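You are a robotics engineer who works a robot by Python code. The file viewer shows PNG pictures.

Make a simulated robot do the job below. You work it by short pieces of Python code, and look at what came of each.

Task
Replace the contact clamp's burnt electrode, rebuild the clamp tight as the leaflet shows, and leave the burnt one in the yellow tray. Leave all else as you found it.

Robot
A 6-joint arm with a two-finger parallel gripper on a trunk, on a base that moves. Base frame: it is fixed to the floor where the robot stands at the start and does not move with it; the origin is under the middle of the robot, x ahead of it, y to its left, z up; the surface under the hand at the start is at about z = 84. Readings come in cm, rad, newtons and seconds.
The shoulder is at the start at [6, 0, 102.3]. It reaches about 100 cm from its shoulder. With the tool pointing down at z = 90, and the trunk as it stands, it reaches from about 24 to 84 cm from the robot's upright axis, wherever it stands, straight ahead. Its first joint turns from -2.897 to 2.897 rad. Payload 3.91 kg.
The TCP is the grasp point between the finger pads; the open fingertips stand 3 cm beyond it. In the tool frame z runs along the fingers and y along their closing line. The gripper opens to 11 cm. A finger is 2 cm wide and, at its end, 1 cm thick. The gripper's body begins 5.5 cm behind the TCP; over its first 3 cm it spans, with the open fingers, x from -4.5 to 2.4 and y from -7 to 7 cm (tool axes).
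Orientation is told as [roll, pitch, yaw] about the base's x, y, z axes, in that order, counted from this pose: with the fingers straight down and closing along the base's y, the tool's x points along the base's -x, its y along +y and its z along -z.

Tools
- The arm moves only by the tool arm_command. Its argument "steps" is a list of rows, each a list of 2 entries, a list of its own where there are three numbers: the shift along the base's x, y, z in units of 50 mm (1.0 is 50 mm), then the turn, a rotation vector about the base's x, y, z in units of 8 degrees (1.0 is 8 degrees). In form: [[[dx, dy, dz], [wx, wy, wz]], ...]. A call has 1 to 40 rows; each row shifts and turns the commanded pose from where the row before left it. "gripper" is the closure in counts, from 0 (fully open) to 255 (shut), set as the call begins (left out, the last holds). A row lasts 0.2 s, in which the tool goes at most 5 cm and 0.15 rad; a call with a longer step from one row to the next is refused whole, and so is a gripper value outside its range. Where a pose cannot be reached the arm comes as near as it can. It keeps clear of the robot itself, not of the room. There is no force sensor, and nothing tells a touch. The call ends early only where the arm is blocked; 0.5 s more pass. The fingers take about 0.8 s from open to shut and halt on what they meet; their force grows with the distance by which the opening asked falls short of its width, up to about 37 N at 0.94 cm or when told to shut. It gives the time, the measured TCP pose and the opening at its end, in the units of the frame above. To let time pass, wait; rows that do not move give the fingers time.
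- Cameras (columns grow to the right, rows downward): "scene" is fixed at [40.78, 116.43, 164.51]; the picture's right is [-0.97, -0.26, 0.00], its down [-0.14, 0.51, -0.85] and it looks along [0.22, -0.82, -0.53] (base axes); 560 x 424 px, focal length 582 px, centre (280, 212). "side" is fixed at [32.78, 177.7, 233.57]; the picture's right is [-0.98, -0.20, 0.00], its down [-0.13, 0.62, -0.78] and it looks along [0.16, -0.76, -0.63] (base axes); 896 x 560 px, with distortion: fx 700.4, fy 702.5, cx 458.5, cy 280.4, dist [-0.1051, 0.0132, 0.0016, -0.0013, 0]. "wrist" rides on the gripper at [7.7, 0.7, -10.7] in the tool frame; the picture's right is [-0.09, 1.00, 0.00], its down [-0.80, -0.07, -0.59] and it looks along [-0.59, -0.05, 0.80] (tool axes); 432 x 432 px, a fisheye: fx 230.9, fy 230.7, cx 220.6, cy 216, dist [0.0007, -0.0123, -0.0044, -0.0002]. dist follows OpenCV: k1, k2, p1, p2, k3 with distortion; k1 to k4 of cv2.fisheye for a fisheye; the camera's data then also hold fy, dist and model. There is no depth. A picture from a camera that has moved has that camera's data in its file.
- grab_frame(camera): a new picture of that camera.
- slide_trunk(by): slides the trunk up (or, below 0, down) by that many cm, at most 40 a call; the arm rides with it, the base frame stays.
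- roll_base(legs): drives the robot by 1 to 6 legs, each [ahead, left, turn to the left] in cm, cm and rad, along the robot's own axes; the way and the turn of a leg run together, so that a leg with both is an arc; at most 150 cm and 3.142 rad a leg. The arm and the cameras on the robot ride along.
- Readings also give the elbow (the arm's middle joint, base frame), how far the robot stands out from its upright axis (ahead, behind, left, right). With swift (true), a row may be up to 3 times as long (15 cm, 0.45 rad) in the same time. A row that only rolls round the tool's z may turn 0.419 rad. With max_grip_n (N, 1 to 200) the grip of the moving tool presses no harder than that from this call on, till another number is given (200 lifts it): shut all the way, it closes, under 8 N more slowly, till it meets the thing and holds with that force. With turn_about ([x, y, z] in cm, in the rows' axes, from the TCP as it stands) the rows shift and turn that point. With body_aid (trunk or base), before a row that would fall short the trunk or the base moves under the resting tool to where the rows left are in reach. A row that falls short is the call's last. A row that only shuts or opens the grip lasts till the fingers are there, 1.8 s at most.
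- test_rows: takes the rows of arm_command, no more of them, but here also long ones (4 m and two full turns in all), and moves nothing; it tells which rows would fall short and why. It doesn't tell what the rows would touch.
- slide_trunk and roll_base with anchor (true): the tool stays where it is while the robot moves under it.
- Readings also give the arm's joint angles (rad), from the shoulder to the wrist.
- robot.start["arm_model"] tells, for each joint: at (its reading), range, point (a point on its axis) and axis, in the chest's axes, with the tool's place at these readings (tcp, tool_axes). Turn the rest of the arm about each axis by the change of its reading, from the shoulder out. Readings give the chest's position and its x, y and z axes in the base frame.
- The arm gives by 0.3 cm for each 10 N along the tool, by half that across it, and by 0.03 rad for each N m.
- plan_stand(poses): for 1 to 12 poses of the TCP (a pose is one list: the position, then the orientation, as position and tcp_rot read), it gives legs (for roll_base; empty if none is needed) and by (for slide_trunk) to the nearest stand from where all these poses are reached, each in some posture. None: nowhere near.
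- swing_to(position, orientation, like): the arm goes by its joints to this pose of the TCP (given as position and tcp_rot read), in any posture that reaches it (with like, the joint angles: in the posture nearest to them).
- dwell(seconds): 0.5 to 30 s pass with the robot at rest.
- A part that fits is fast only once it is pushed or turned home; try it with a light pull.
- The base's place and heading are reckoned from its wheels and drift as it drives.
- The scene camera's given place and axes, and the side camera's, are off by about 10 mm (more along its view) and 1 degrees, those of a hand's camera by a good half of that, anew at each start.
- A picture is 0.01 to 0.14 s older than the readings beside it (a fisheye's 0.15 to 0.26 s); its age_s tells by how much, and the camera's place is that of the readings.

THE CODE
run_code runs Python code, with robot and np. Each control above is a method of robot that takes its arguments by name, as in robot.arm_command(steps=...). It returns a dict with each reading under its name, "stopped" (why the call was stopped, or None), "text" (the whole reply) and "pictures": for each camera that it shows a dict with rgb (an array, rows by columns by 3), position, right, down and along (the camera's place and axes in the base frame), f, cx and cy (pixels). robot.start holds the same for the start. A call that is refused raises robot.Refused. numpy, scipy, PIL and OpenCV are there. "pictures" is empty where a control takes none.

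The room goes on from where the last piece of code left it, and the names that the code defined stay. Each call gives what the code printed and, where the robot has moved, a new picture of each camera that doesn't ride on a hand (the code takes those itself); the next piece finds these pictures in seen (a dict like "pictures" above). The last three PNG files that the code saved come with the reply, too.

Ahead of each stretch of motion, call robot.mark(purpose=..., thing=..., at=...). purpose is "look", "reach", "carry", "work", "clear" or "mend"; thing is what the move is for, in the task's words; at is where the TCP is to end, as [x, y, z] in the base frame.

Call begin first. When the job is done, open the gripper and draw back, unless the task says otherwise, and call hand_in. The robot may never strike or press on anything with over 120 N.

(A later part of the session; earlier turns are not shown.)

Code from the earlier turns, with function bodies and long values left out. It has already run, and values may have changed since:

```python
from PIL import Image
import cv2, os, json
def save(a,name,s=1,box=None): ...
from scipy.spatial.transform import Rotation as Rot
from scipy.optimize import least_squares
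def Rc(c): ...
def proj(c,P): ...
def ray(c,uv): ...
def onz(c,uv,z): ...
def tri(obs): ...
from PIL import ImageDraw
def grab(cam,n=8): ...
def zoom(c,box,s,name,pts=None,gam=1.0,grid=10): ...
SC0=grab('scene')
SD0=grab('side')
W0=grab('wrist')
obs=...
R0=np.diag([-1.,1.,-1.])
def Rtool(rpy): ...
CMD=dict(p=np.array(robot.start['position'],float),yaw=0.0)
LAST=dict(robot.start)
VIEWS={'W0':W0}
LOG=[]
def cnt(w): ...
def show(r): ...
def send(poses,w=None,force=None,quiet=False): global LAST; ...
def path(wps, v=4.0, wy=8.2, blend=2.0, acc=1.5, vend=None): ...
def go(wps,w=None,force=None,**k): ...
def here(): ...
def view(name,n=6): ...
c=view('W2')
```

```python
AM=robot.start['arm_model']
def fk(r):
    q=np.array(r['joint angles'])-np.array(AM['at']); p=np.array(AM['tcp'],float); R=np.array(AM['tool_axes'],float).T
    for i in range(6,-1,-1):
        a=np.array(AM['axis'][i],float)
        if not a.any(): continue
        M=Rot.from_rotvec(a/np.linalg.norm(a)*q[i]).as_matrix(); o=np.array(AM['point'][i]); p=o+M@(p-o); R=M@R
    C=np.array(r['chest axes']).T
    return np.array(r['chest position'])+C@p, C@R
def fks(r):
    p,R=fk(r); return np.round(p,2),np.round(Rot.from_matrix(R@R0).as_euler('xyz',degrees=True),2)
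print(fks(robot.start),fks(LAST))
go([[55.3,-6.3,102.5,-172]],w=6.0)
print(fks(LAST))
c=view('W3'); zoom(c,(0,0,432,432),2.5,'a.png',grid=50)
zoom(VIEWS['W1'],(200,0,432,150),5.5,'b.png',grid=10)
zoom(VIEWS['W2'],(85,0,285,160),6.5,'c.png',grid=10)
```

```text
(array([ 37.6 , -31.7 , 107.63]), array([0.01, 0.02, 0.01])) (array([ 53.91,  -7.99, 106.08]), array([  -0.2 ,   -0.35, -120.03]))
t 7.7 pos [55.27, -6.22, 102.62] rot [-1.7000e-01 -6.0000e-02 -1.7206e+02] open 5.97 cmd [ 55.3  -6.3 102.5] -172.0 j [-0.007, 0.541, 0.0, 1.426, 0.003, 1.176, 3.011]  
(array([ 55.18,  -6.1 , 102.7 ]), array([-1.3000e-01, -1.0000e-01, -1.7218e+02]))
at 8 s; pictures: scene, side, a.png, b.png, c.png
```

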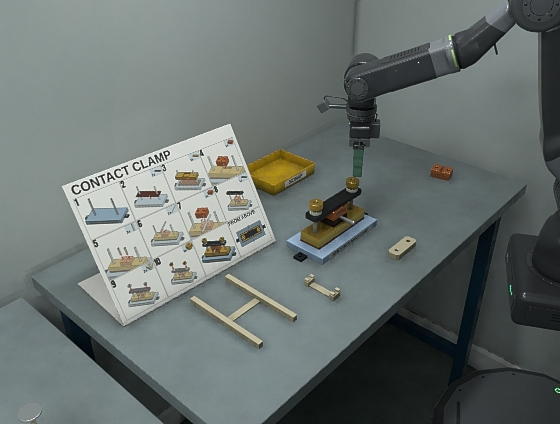

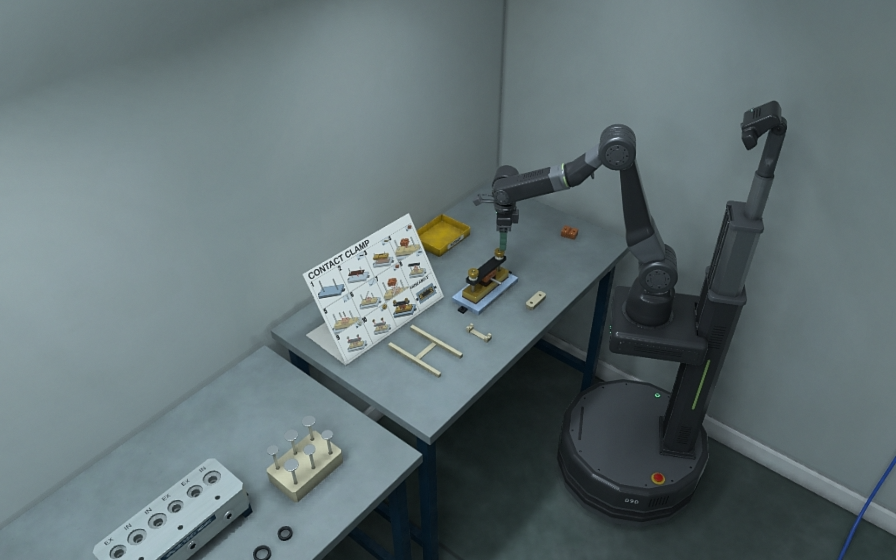

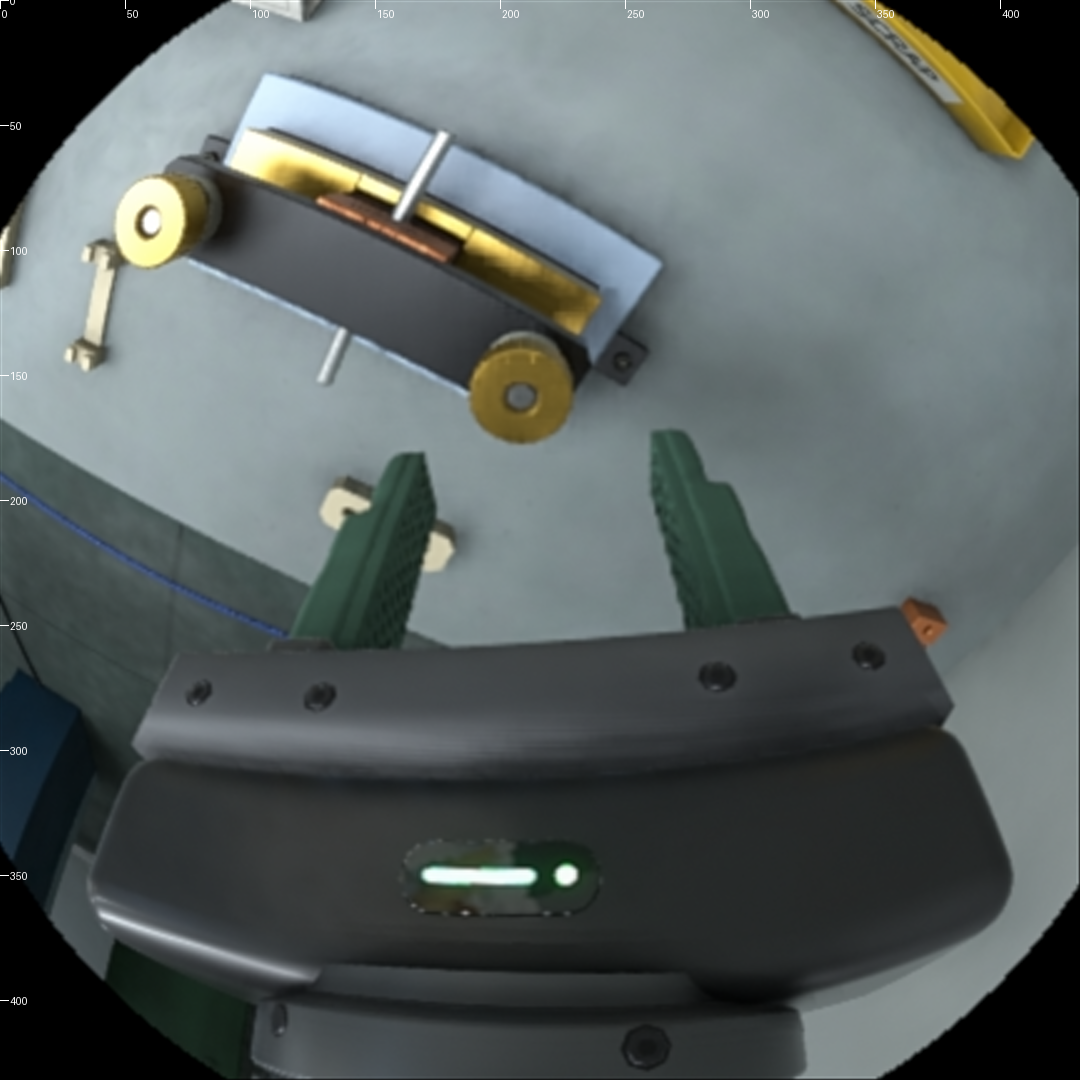

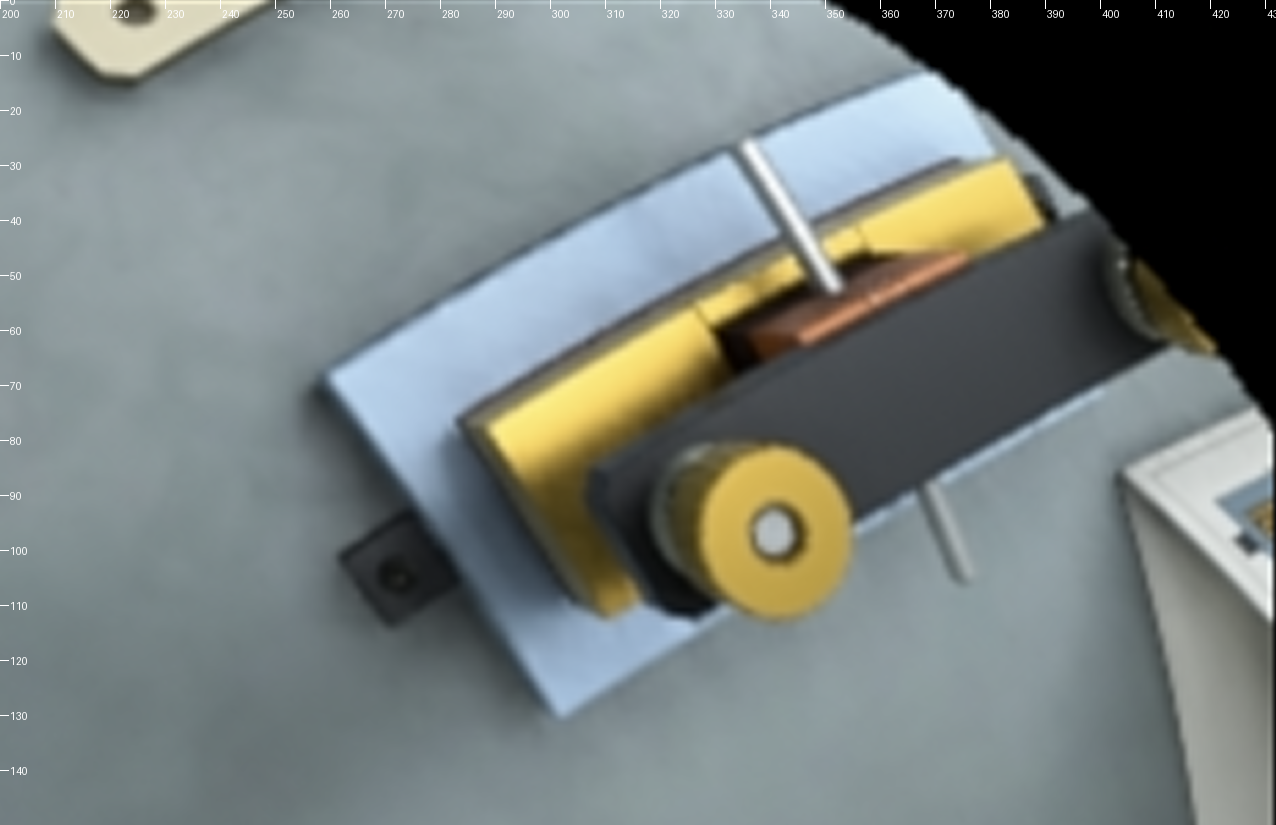

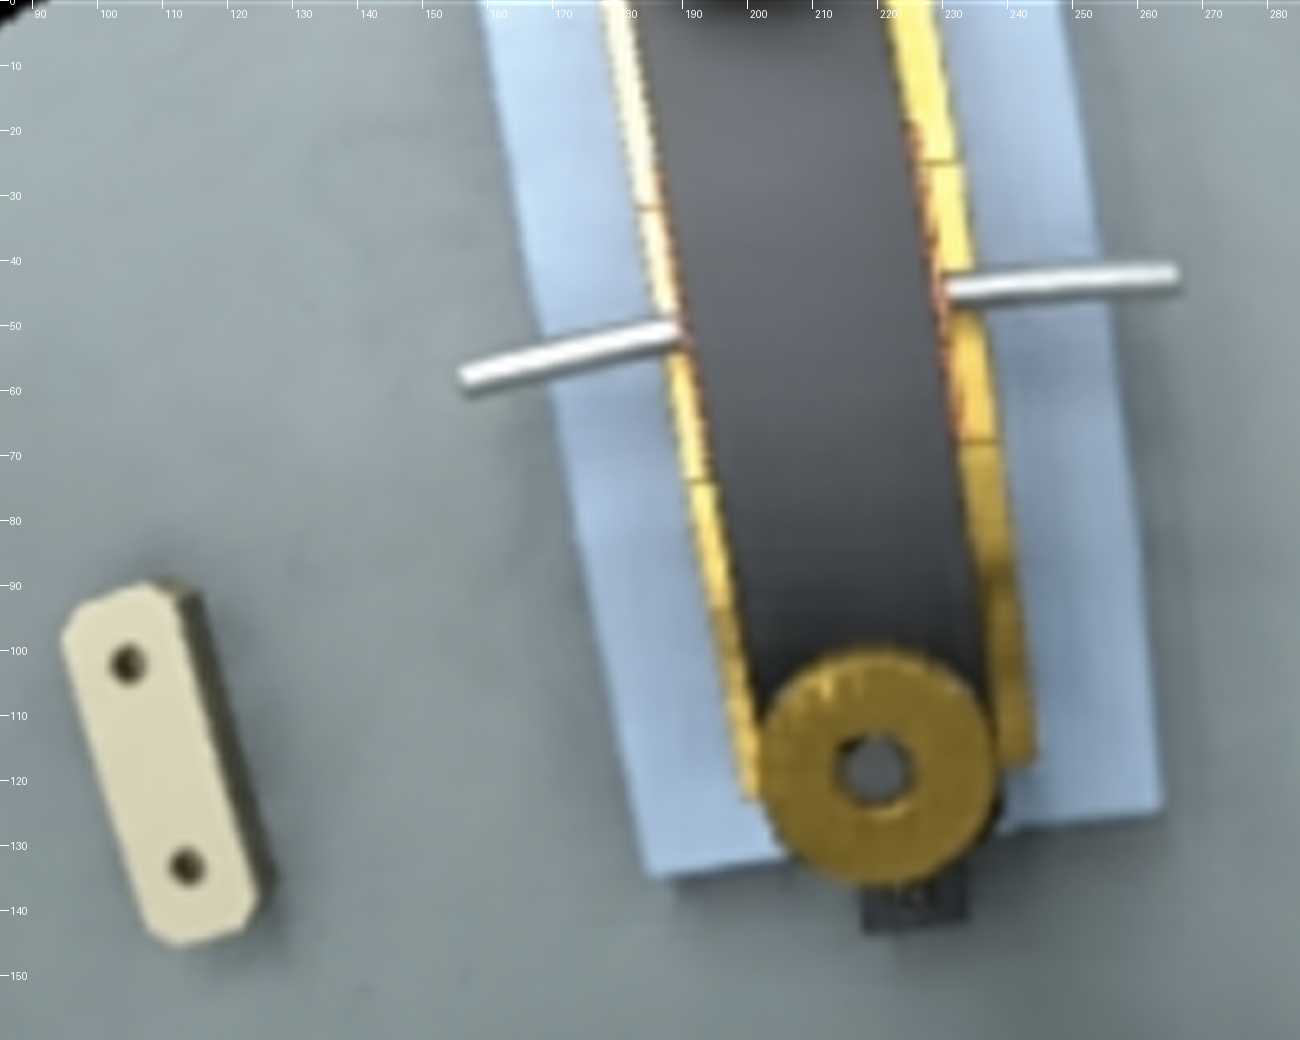

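```python
zoom(VIEWS['W3'],(20,20,160,165),8,'a.png',grid=10)
zoom(VIEWS['W3'],(140,40,290,220),7,'b.png',grid=10)
zoom(VIEWS['W1'],(80,160,320,220),6,'c.png',grid=10,gam=.7)
```

```text
at 8 s; pictures: a.png, b.png, c.png
```

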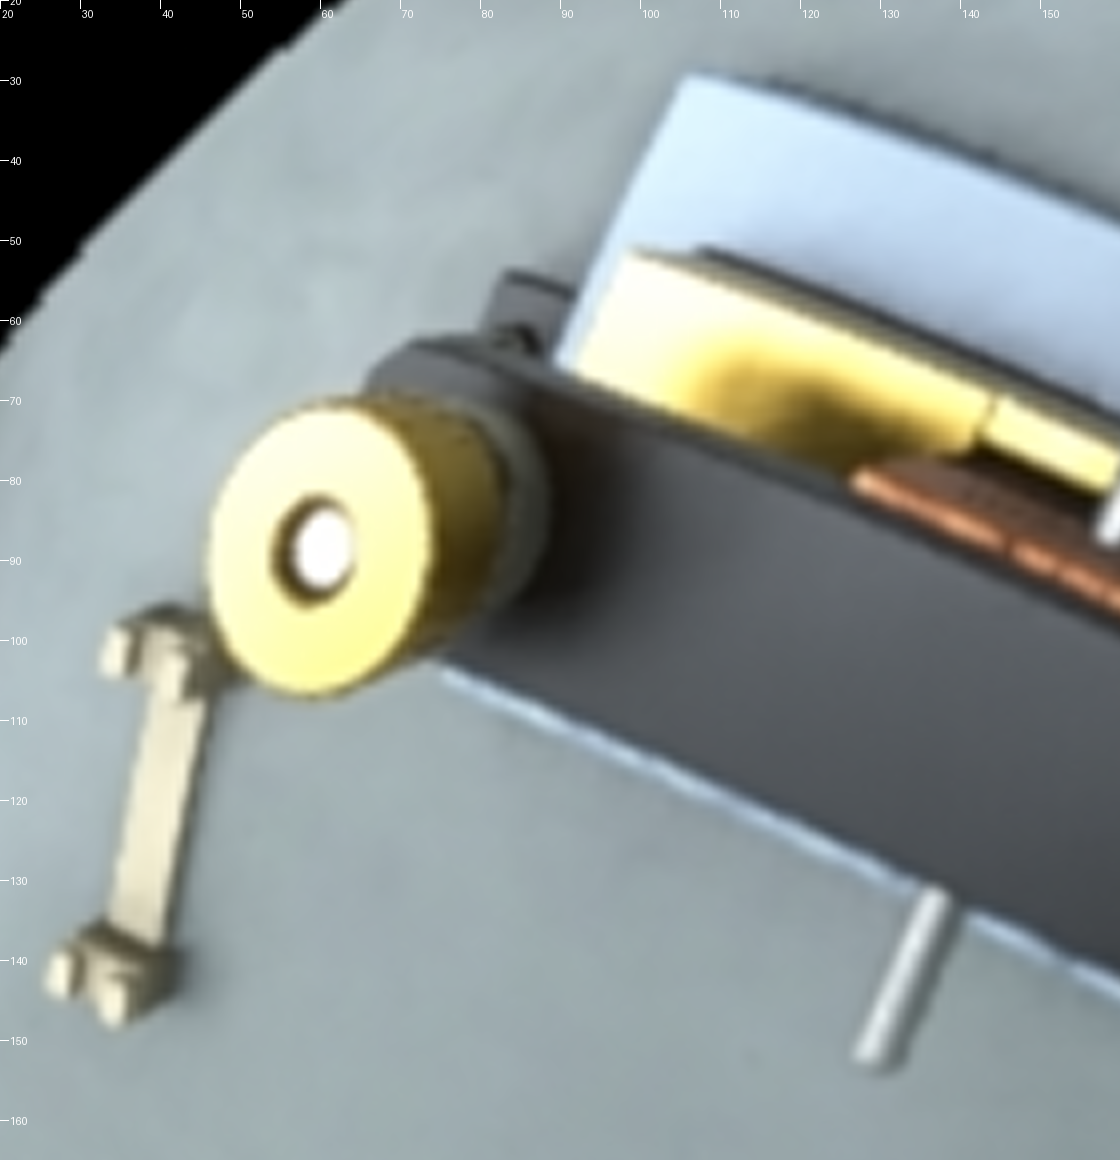

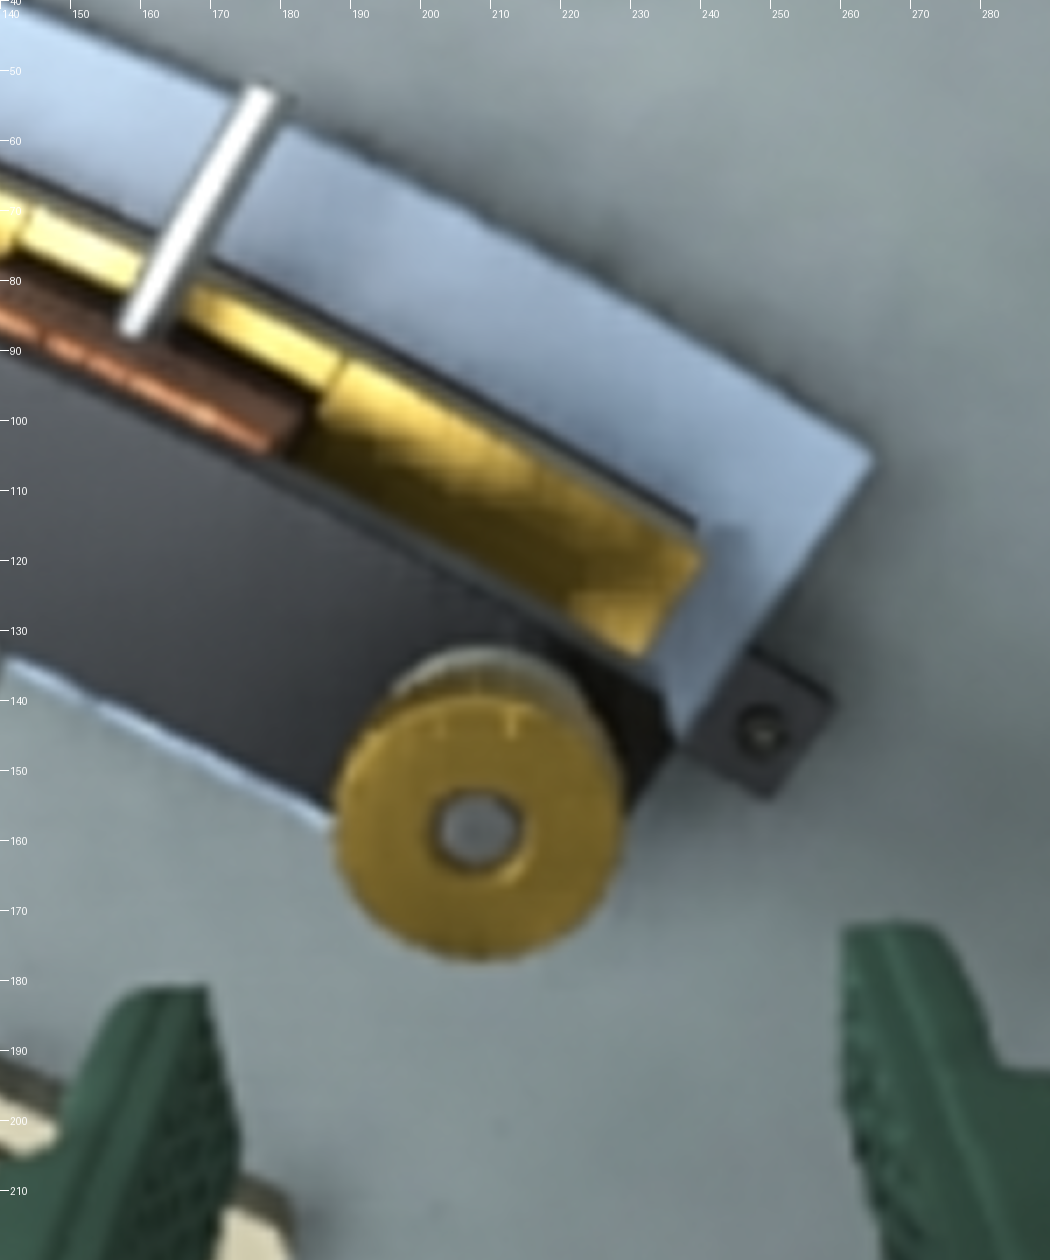

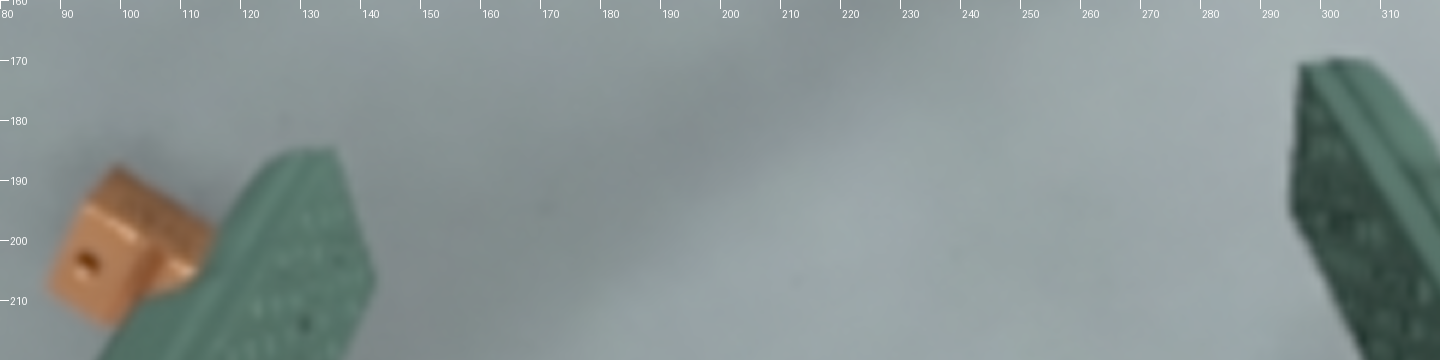

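```python
def Z(box,s): return lambda x,y:(box[0]+x/s,box[1]+y/s)
# nominal hand-eye
Rt=Rtool(W0['rot']); HE_p=np.mean([Rtool(c['rot']).T@(c['position']-c['tcp']) for c in VIEWS.values()],0)
HE_R=Rot.from_matrix([ (Rc(c)@Rtool(c['rot'])).T for c in VIEWS.values()]).mean().as_matrix()
print(HE_p,HE_R.T)
for c in VIEWS.values(): print(Rtool(c['rot']).T@(c['position']-c['tcp']))
OBS={}
def ob(v,**k):
    for n,uv in k.items(): OBS.setdefault(n,{})[v]=np.array(uv,float)
ob('SC',nutL=(315.5,201.7),nutR=(352.1,179.6),bNL=(322.3,258.3),bNR=(376.8,219),bFL=(285.8,240),rodN=(353.3,222.2),ph1=(396.1,249.7),ph2=(407.5,240.5),h1=(436,166.8),h2=(447.9,169.5),yNR=(364,209.3),yNL=(318.7,239.3))
ob('SD',nutL=(472.9,270.8),nutR=(499.1,250.3),bNL=(478.3,310.8),bNR=(517.8,277),bFL=(451.5,296.6),rodN=(500.5,283),ph1=(531,302.1),ph2=(539.7,294.6))
ob('W0',nutL=(415.7,265.4),nutR=(385,252),bNL=(413.2,220),bNR=(362,185.5),rodN=(404.3,216.3),ph1=(410.1,157),ph2=(397.5,144.8),h1=(172.3,120.4),h2=(175.2,97.1))
z=Z((200,0),5.5); ob('W1',nutR=z(777,533),bNR=z(326,378),bFR=z(560,719),rodN=z(745,141),rodF=z(964,581),scr=z(396,575),yNR=z(484,425),h2=(94.4,203.7))
z=Z((85,0),6.5); ob('W2',nutR=z(876,771),bNR=z(648,879),bFR=z(1164,810),rodN=z(461,380),rodF=z(1178,277),ph1=z(128,665),ph2=z(187,867),scr=z(914,895))
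z=Z((20,20),8); ob('W3',nutL=z(315,551),bFL=z(686,72),rodN=z(877,1066))
z=Z((140,40),7); ob('W3',nutR=z(480,832),bFR=z(876,458),rodF=z(264,90),scr=z(763,733))
FING=[((136.0,184.5),1,-1,11.01),((142.8,206.5),-1,-1,11.01),((296.5,170.3),1,1,11.01),((294.8,195.5),-1,1,11.01),((169.6,180.6),1,-1,5.97),((174.5,203.5),-1,-1,5.97),((260.2,172.2),1,1,5.97),((260,197),-1,1,5.97)]
CAL=dict(he=np.zeros(6),SC=np.zeros(6),SD=np.zeros(6),fg=np.zeros(3),dv={},pts={})
def wcam(tcp,R,he=None):
    he=CAL['he'] if he is None else he
    c={k:W0[k] for k in('f','fy','cx','cy','dist','model')}
    M=R@Rot.from_rotvec(he[3:]).as_matrix()@HE_R
    c.update(position=tcp+R@(HE_p+he[:3]),right=M[:,0],down=M[:,1],along=M[:,2]); return c
def fcam(c0,d):
    c=dict(c0); M=Rot.from_rotvec(d[3:]).as_matrix()@Rc(c0).T
    c.update(position=c0['position']+d[:3],right=M[:,0],down=M[:,1],along=M[:,2]); return c
def cam(v,cal=None):
    cal=cal or CAL
    if v=='SC': return fcam(SC0,cal['SC'])
    if v=='SD': return fcam(SD0,cal['SD'])
    c=VIEWS[v]; d=cal['dv'].get(v,np.zeros(6))
    o=wcam(c['tcp']+d[:3],Rot.from_rotvec(d[3:]).as_matrix()@Rtool(c['rot']),cal['he']); o['rgb']=c['rgb']; return o
LEVEL=[['nutL','nutR'],['bNL','bNR','bFL','bFR'],['ph1','ph2'],['h1','h2'],['rodN','rodF']]
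def bundle(verbose=True,sp=.07,sr=.0025):
    names=[n for n in OBS if len(OBS[n])>=2]; vs=sorted({v for n in names for v in OBS[n]}-{'SC','SD'})
    x0=np.r_[CAL['he'],CAL['SC'],CAL['SD'],CAL['fg'],np.concatenate([CAL['dv'].get(v,np.zeros(6)) for v in vs]),np.concatenate([tri([(cam(v),uv) for v,uv in OBS[n].items()])[0] for n in names])]
    def un(x):
        k=21+6*len(vs)
        return dict(he=x[:6],SC=x[6:12],SD=x[12:18],fg=x[18:21],dv={v:x[21+6*i:27+6*i] for i,v in enumerate(vs)},pts={n:x[k+3*i:k+3+3*i] for i,n in enumerate(names)})
    byv={v:[n for n in names if v in OBS[n]] for v in vs+['SC','SD']}
    def res(x):
        c=un(x); r=[c['he']/[.4,.4,.4,.01,.01,.01],c['SC']/[1,1.5,1,.017,.017,.017],c['SD']/[1,1.5,1,.017,.017,.017],c['fg']/[.15,.1,.1]]
        for v in vs: r.append(c['dv'][v]/[sp,sp,sp,sr,sr,sr])
        for v,ns in byv.items():
            r.append(((proj(cam(v,c),[c['pts'][n] for n in ns])-[OBS[n][v] for n in ns])/.35).ravel())
        tc=wcam(np.zeros(3),np.eye(3),c['he']); g=c['fg']
        r.append(((proj(tc,[[sx*(1+g[0]),sy*(w/2+g[1]),3+g[2]] for uv,sx,sy,w in FING])-[f[0] for f in FING])/.6).ravel())
        for L in LEVEL:
            zz=np.array([c['pts'][n][2] for n in L if n in c['pts']]); r.append((zz-zz.mean())/.02)
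        return np.concatenate(r)
    s=least_squares(res,x0,loss='soft_l1',f_scale=2,x_scale='jac'); CAL.update(un(s.x))
    sd_=np.sqrt(np.diag(np.linalg.inv(s.jac.T@s.jac))); S=un(sd_)
    print('cost',s.cost,'he',np.round(CAL['he'][:3],2),np.round(np.degrees(CAL['he'][3:]),2),'+-',np.round(S['he'][:3],2),'fg',np.round(CAL['fg'],2))
    if verbose:
        for v in vs: print(v,np.round(CAL['dv'][v][:3],2),np.round(np.degrees(CAL['dv'][v][3:]),2))
        for n in names: print(n,np.round(CAL['pts'][n],2),np.round(S['pts'][n],2),{v:round(float(np.linalg.norm(proj(cam(v),CAL['pts'][n])[0]-uv)),1) for v,uv in OBS[n].items()})
np.set_printoptions(suppress=True,linewidth=160)
bundle()
P=CAL['pts']; d=P['nutL']-P['nutR']; print(np.linalg.norm(d),np.degrees(np.arctan2(d[1],d[0])), np.linalg.norm(P['bNL']-P['bNR']),np.linalg.norm(P['bFR']-P['bNR']),np.linalg.norm(P['rodN']-P['rodF']),np.linalg.norm(P['h1']-P['h2']))
```

```text
[  7.73006814   0.64108762 -10.85744426] [[-8.89187215e-02  9.96038771e-01 -4.76462243e-04]
 [-8.01629564e-01 -7.18472540e-02 -5.93488007e-01]
 [-5.91171297e-01 -5.23902486e-02  8.04842692e-01]]
[  7.77934611   0.64695935 -10.82065237]
[  7.68903109   0.63776342 -10.90827937]
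[  7.66244234   0.62795037 -10.87104667]
[  7.78945302   0.65167733 -10.82979863]
cost 25.699270682766127 he [-0.15  0.3   0.24] [-0.33  0.2   0.17] +- [0.08 0.05 0.14] fg [-0.05  0.02 -0.01]
W0 [ 0.02 -0.03  0.04] [ 0.08 -0.01 -0.2 ]
W1 [ 0.02  0.03 -0.02] [ 0.   -0.03 -0.06]
W2 [-0.02 -0.03 -0.  ] [-0.03  0.03 -0.1 ]
W3 [-0.02  0.03 -0.01] [ 0.06 -0.05  0.45]
nutL [62.65  6.87 96.56] [0.09 0.11 0.14] {'SC': 0.3, 'SD': 0.2, 'W0': 0.5, 'W3': 0.3}
nutR [56.13 -5.52 96.55] [0.06 0.06 0.14] {'SC': 0.2, 'SD': 0.1, 'W0': 0.3, 'W1': 0.1, 'W2': 0.2, 'W3': 0.1}
bNL [59.52 12.95 85.63] [0.12 0.15 0.16] {'SC': 0.2, 'SD': 0.1, 'W0': 0.2}
bNR [49.49 -6.56 85.63] [0.06 0.07 0.16] {'SC': 0.1, 'SD': 0.1, 'W0': 0.0, 'W1': 0.4, 'W2': 0.4}
bFL [69.35  7.83 85.63] [0.12 0.13 0.16] {'SC': 0.2, 'SD': 0.1, 'W3': 0.1}
rodN [54.1   3.45 90.25] [0.08 0.09 0.16] {'SC': 0.2, 'SD': 0.1, 'W0': 0.9, 'W1': 0.5, 'W2': 0.4, 'W3': 0.2}
ph1 [43.6   4.98 85.25] [0.09 0.11 0.16] {'SC': 0.1, 'SD': 0.1, 'W0': 0.1, 'W2': 0.0}
ph2 [41.31  0.56 85.25] [0.08 0.1  0.16] {'SC': 0.2, 'SD': 0.2, 'W0': 0.1, 'W2': 0.0}
h1 [ 36.29 -38.13  86.08] [0.1  0.11 0.21] {'SC': 0.1, 'W0': 0.0}
h2 [ 32.99 -37.2   86.08] [0.1  0.11 0.21] {'SC': 0.2, 'W0': 0.1, 'W1': 0.1}
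yNR [52.76 -6.   88.33] [0.07 0.08 0.18] {'SC': 0.2, 'W1': 0.1}
bFR [ 59.19 -11.52  85.64] [0.07 0.07 0.16] {'W1': 0.4, 'W2': 0.3, 'W3': 0.7}
rodF [64.64 -2.05 90.25] [0.08 0.08 0.16] {'W1': 0.3, 'W2': 0.2, 'W3': 0.3}
scr [ 53.64 -10.32  84.74] [0.06 0.07 0.21] {'W1': 0.1, 'W2': 0.4, 'W3': 0.4}
14.003769052964302 62.24910355325153 21.93270314887676 10.900072589391335 11.888240637970515 3.4265724742154156
at 8 s; pictures: none, as the robot has not moved
```

```python
P=CAL['pts']; C0=(P['nutL']+P['nutR'])/2; ANG=62.45
U=np.array([np.cos(np.radians(ANG)),np.sin(np.radians(ANG)),0]); V=np.array([U[1],-U[0],0])  # U along the clamp to the left, V away from the robot
def cl(u,v,z): return np.array([C0[0],C0[1],0])+u*U+v*V+[0,0,z]
def tocl(p): d=np.array(p)-C0; return np.round([d@U,d@V,p[2]],2)
def circ(p,r,n=40): t=np.linspace(0,2*np.pi,n,endpoint=False); return np.array(p)+r*np.c_[np.cos(t),np.sin(t),0*t]
def onplane(c,uv,p0,n):
    d=ray(c,uv); return c['position']+d*((p0-c['position'])@n)/(d@n)
for n in P: print(n,tocl(P[n]))
S=cam('SC'); z=Z((280,165),10)
for nm,xy,v in [('top el corner bottom',(531,560),-2),('top el corner top',(531,468),-2),('burnt corner low',(531,616),-2),('el R bottom',(667,478),-2),('el R low',(667,515),-2),('brass corner',(387,743),-2.8),('brass low',(387,832),-2.8),('bar bot',(560,445),-2),('bar top',(560,408),-2)]:
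    print(nm,tocl(onplane(S,z(*xy),cl(0,v,0),V)))
pts=np.vstack([circ(cl(u,0,zz),r) for u in(7,-7) for zz,r in[(96.55,1.6),(95.0,1.6),(93.6,1.45)]])
zoom(S,(295,165,375,235),14,'a.png',pts=proj(S,pts),gam=.8)
zoom(cam('W3'),(35,50,245,190),6,'b.png',pts=proj(cam('W3'),pts),gam=.7)
zoom(cam('W0'),(355,215,432,280),14,'c.png',pts=proj(cam('W0'),pts),gam=.7)
```

```text
nutL [ 7.    0.02 96.56]
nutR [-7.   -0.02 96.55]
bNL [10.94 -5.56 85.63]
bNR [-10.99  -5.43  85.63]
bFL [10.95  5.52 85.63]
rodN [ 0.01 -5.98 90.25]
ph1 [ -3.49 -16.    85.25]
ph2 [ -8.47 -15.98  85.25]
h1 [-45.09  -2.54  86.08]
h2 [-45.79  -5.89  86.08]
yNR [-8.98 -2.79 88.33]
bFR [-10.9    5.47  85.64]
rodF [ 0.01  5.91 90.25]
scr [-12.41  -0.01  84.74]
top el corner bottom [ 2.63 -2.   90.14]
top el corner top [ 2.79 -2.   92.76]
burnt corner low [ 2.53 -2.   88.51]
el R bottom [-2.69 -2.   89.93]
el R low [-2.78 -2.   88.83]
brass corner [ 8.89 -2.8  88.51]
brass low [ 8.78 -2.8  85.95]
bar bot [ 1.7  -2.   92.89]
bar top [ 1.77 -2.   93.93]
at 8 s; pictures: a.png, b.png, c.png
```

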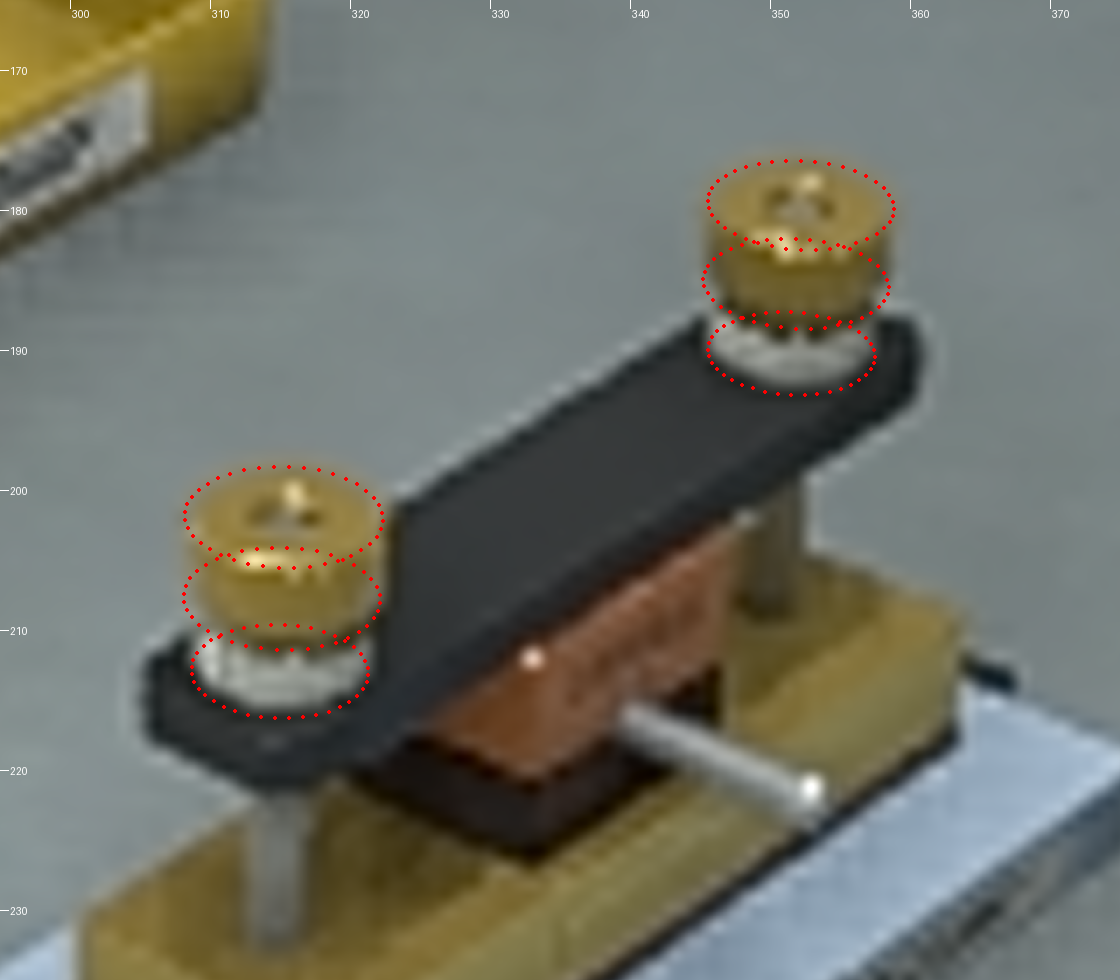

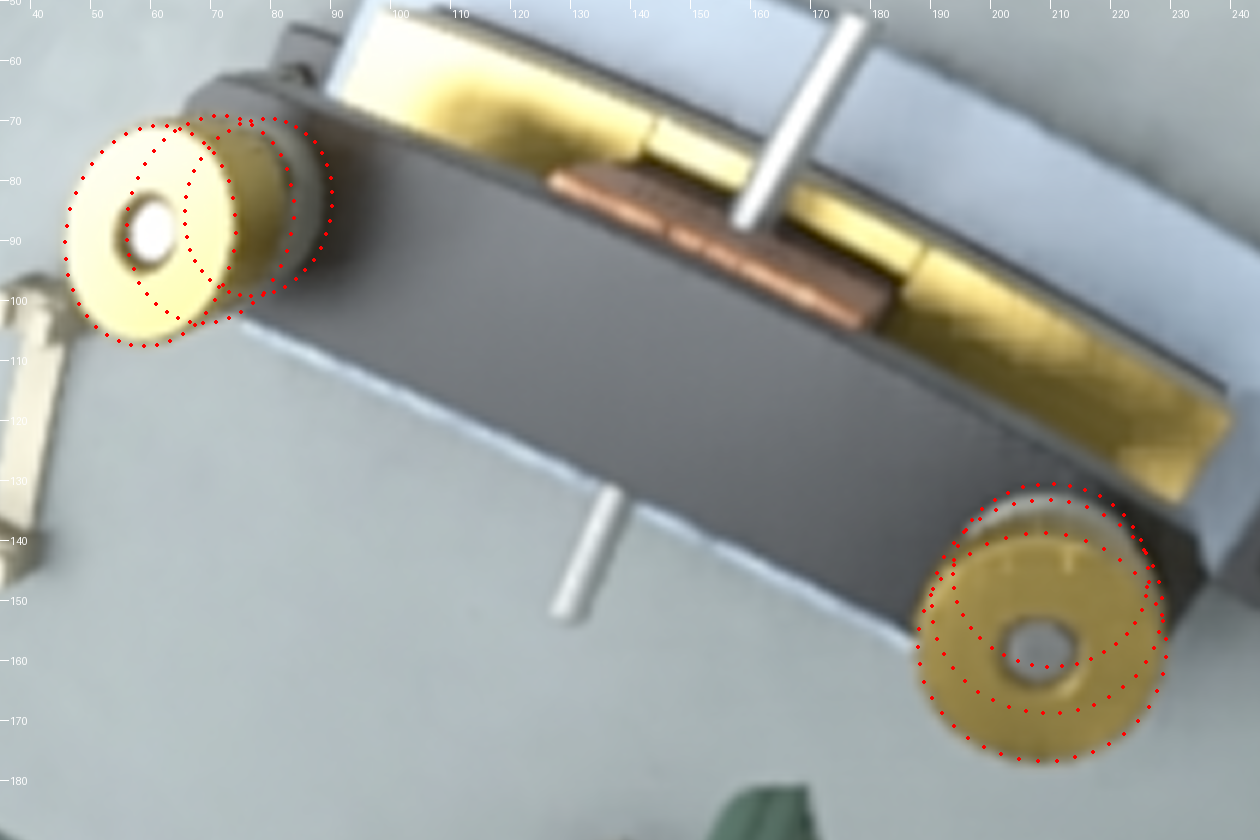

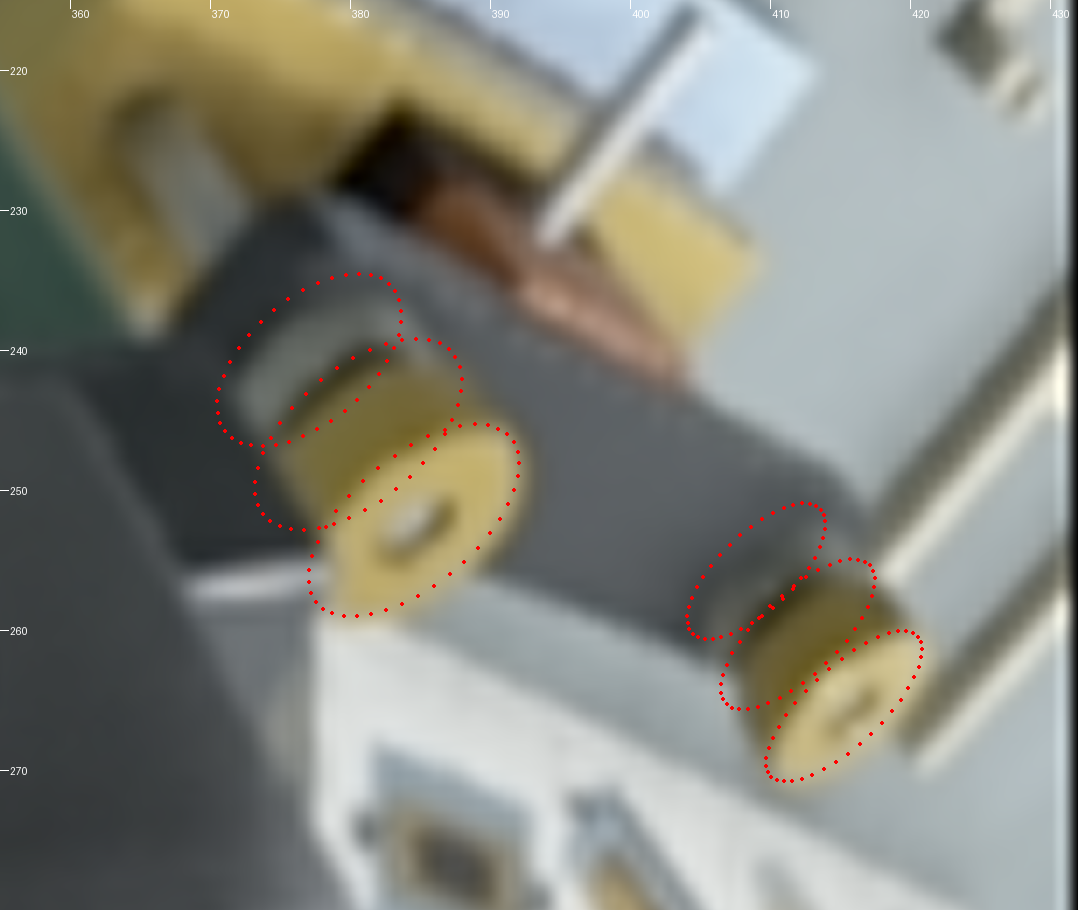

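```python
CMD['p']=CMD['p']+[-0.02,0.16,0.07]
NR=np.array([56.13,-5.52]); NL=np.array([62.62,6.88])
def grip(w,force=None,n=1): return send([here()]*n,w,force)
robot.mark(purpose='reach',thing='right nut',at=[*NR,98.0])
go([[*NR,100.5,-169],[*NR,98.0,-169]],w=5.0,v=2.5,blend=1)
c=view('W4')
grip(0)
c2=view('W5')
tc=cam('W4'); 
zoom(cam('W4'),(150,130,290,250),7,'a.png',pts=proj(tc,circ([*NR,96.55],1.6)))
zoom(cam('W5'),(150,130,290,250),7,'b.png',pts=proj(cam('W5'),circ([*NR,96.55],1.6)))
zoom(grab('scene'),(310,150,390,220),12,'c.png',gam=.8)
```

```text
t 8.8 pos [56.22, -5.44, 97.93] rot [  -0.23   -0.29 -169.37] open 4.97 cmd [56.13 -5.52 98.  ] -169.0 j [-0.019, 0.618, 0.0, 1.452, 0.003, 1.077, 2.972]  
t 10.0 pos [56.22, -5.43, 97.93] rot [   0.11    0.11 -168.91] open 3.08 cmd [56.13 -5.52 98.  ] -169.0 j [-0.021, 0.614, 0.0, 1.456, 0.0, 1.07, 2.969]
at 10 s; pictures: scene, side, a.png, b.png, c.png
```

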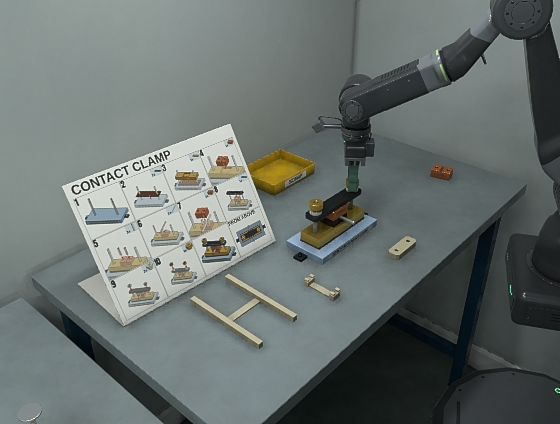

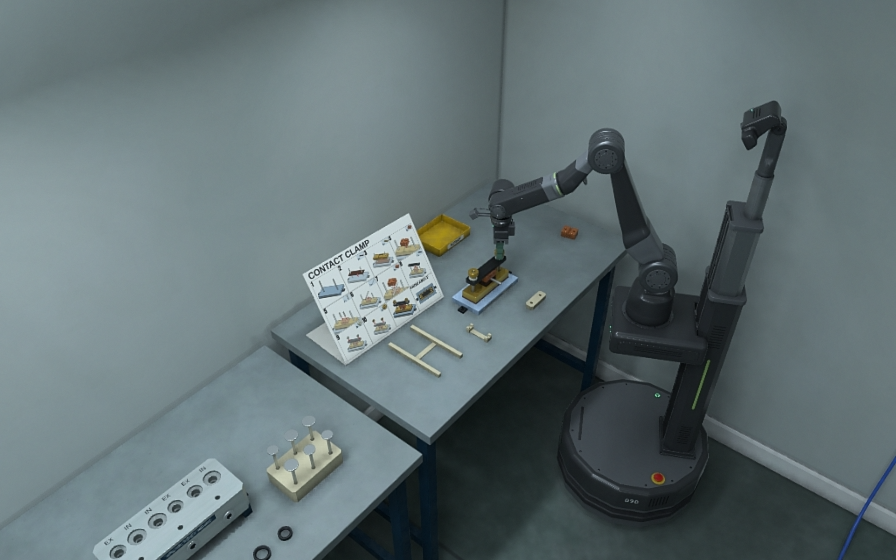

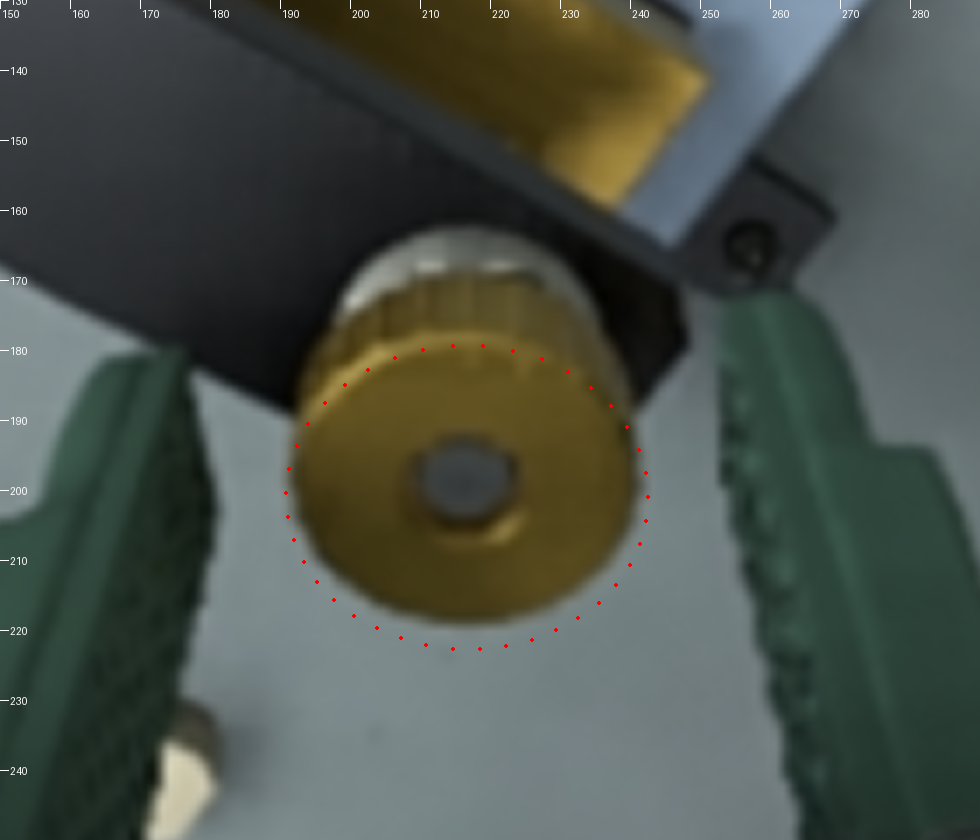

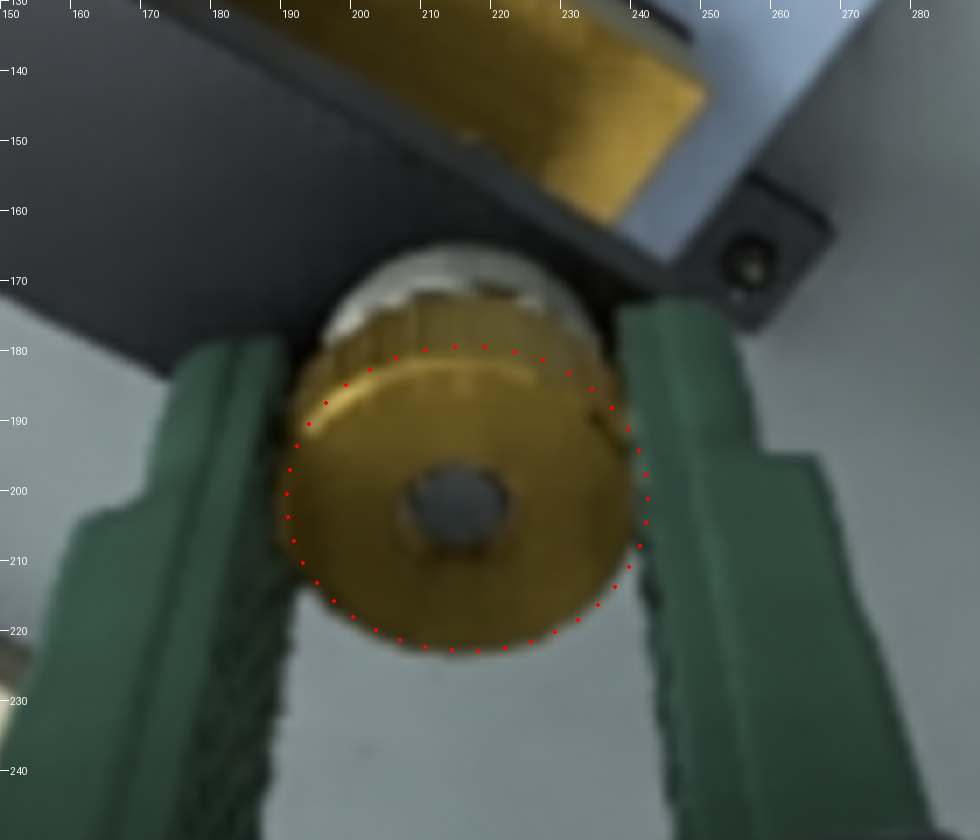

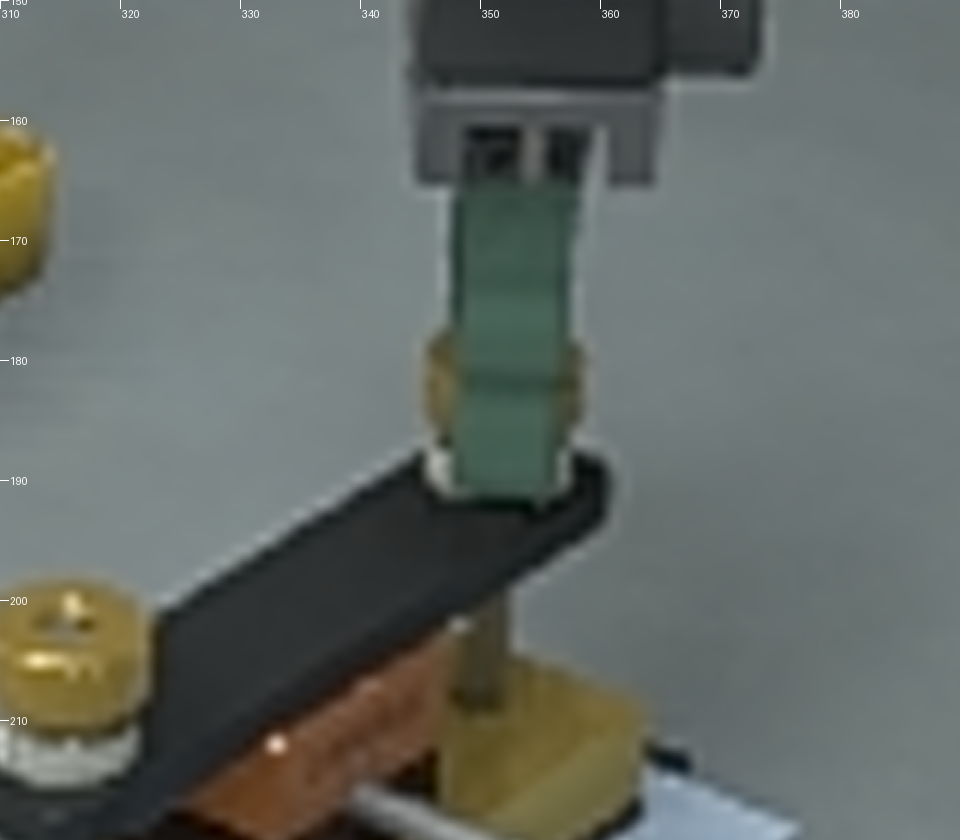

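```python
import time
def view(name,n=6):
    time.sleep(0.5)
    c=grab('wrist',n); c['tcp']=np.array(LAST['position']); c['rot']=np.array(LAST['tcp_rot']); c['cmd']=here(); c['open']=LAST['opening']; c['j']=LAST['joint angles']; VIEWS[name]=c; return c
robot.mark(purpose='work',thing='right nut',at=[*NR,98.2])
n=40
send([[*NR,98.0+0.2*k/n,-169+339*k/n] for k in range(1,n+1)])
print(LAST['text'])
a=grab('wrist',3); c=view('W6'); print(np.abs(a['rgb']-c['rgb']).mean(), a['position'],c['position'])
zoom(cam('W6'),(150,130,290,250),7,'b.png',pts=proj(cam('W6'),circ([*NR,96.55],1.6)))
zoom(grab('scene'),(310,150,390,220),12,'c.png',gam=.8)
```

```text
t 18.4 pos [56.23, -5.54, 98.15] rot [  0.06  -0.17 169.77] open 3.05 cmd [56.13 -5.52 98.2 ] 170.0 j [-0.019, 0.614, 0.0, 1.454, 0.0, 1.077, -2.944]  
t: 18.4
position: [56.23, -5.54, 98.15]
tcp_rot: [0.001, -0.003, 2.963]
opening: 3.05
joint angles: [-0.019, 0.614, 0.0, 1.454, 0.0, 1.077, -2.944]
elbow: [26.62, 0.45, 140.19]
joints allow a turn about the tool's z of: [5.934, 0.0]
trunk travel left (down, up): [-43.8, 10.2]
robot x, y, heading: [-0.33, 0.35, 0.0]
stands out: [66.4, 28.0, 28.0, 28.0]
chest position: [0.09, -0.06, 102.31]
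chest axes: [[1.0, 0.0001, -0.0011], [-0.0001, 1.0, -0.0001], [0.0011, 0.0001, 1.0]]
3.864115964601432 [ 63.58  -7.55 109.06] [ 63.58  -7.55 109.06]
at 18 s; pictures: scene, side, b.png, c.png
```

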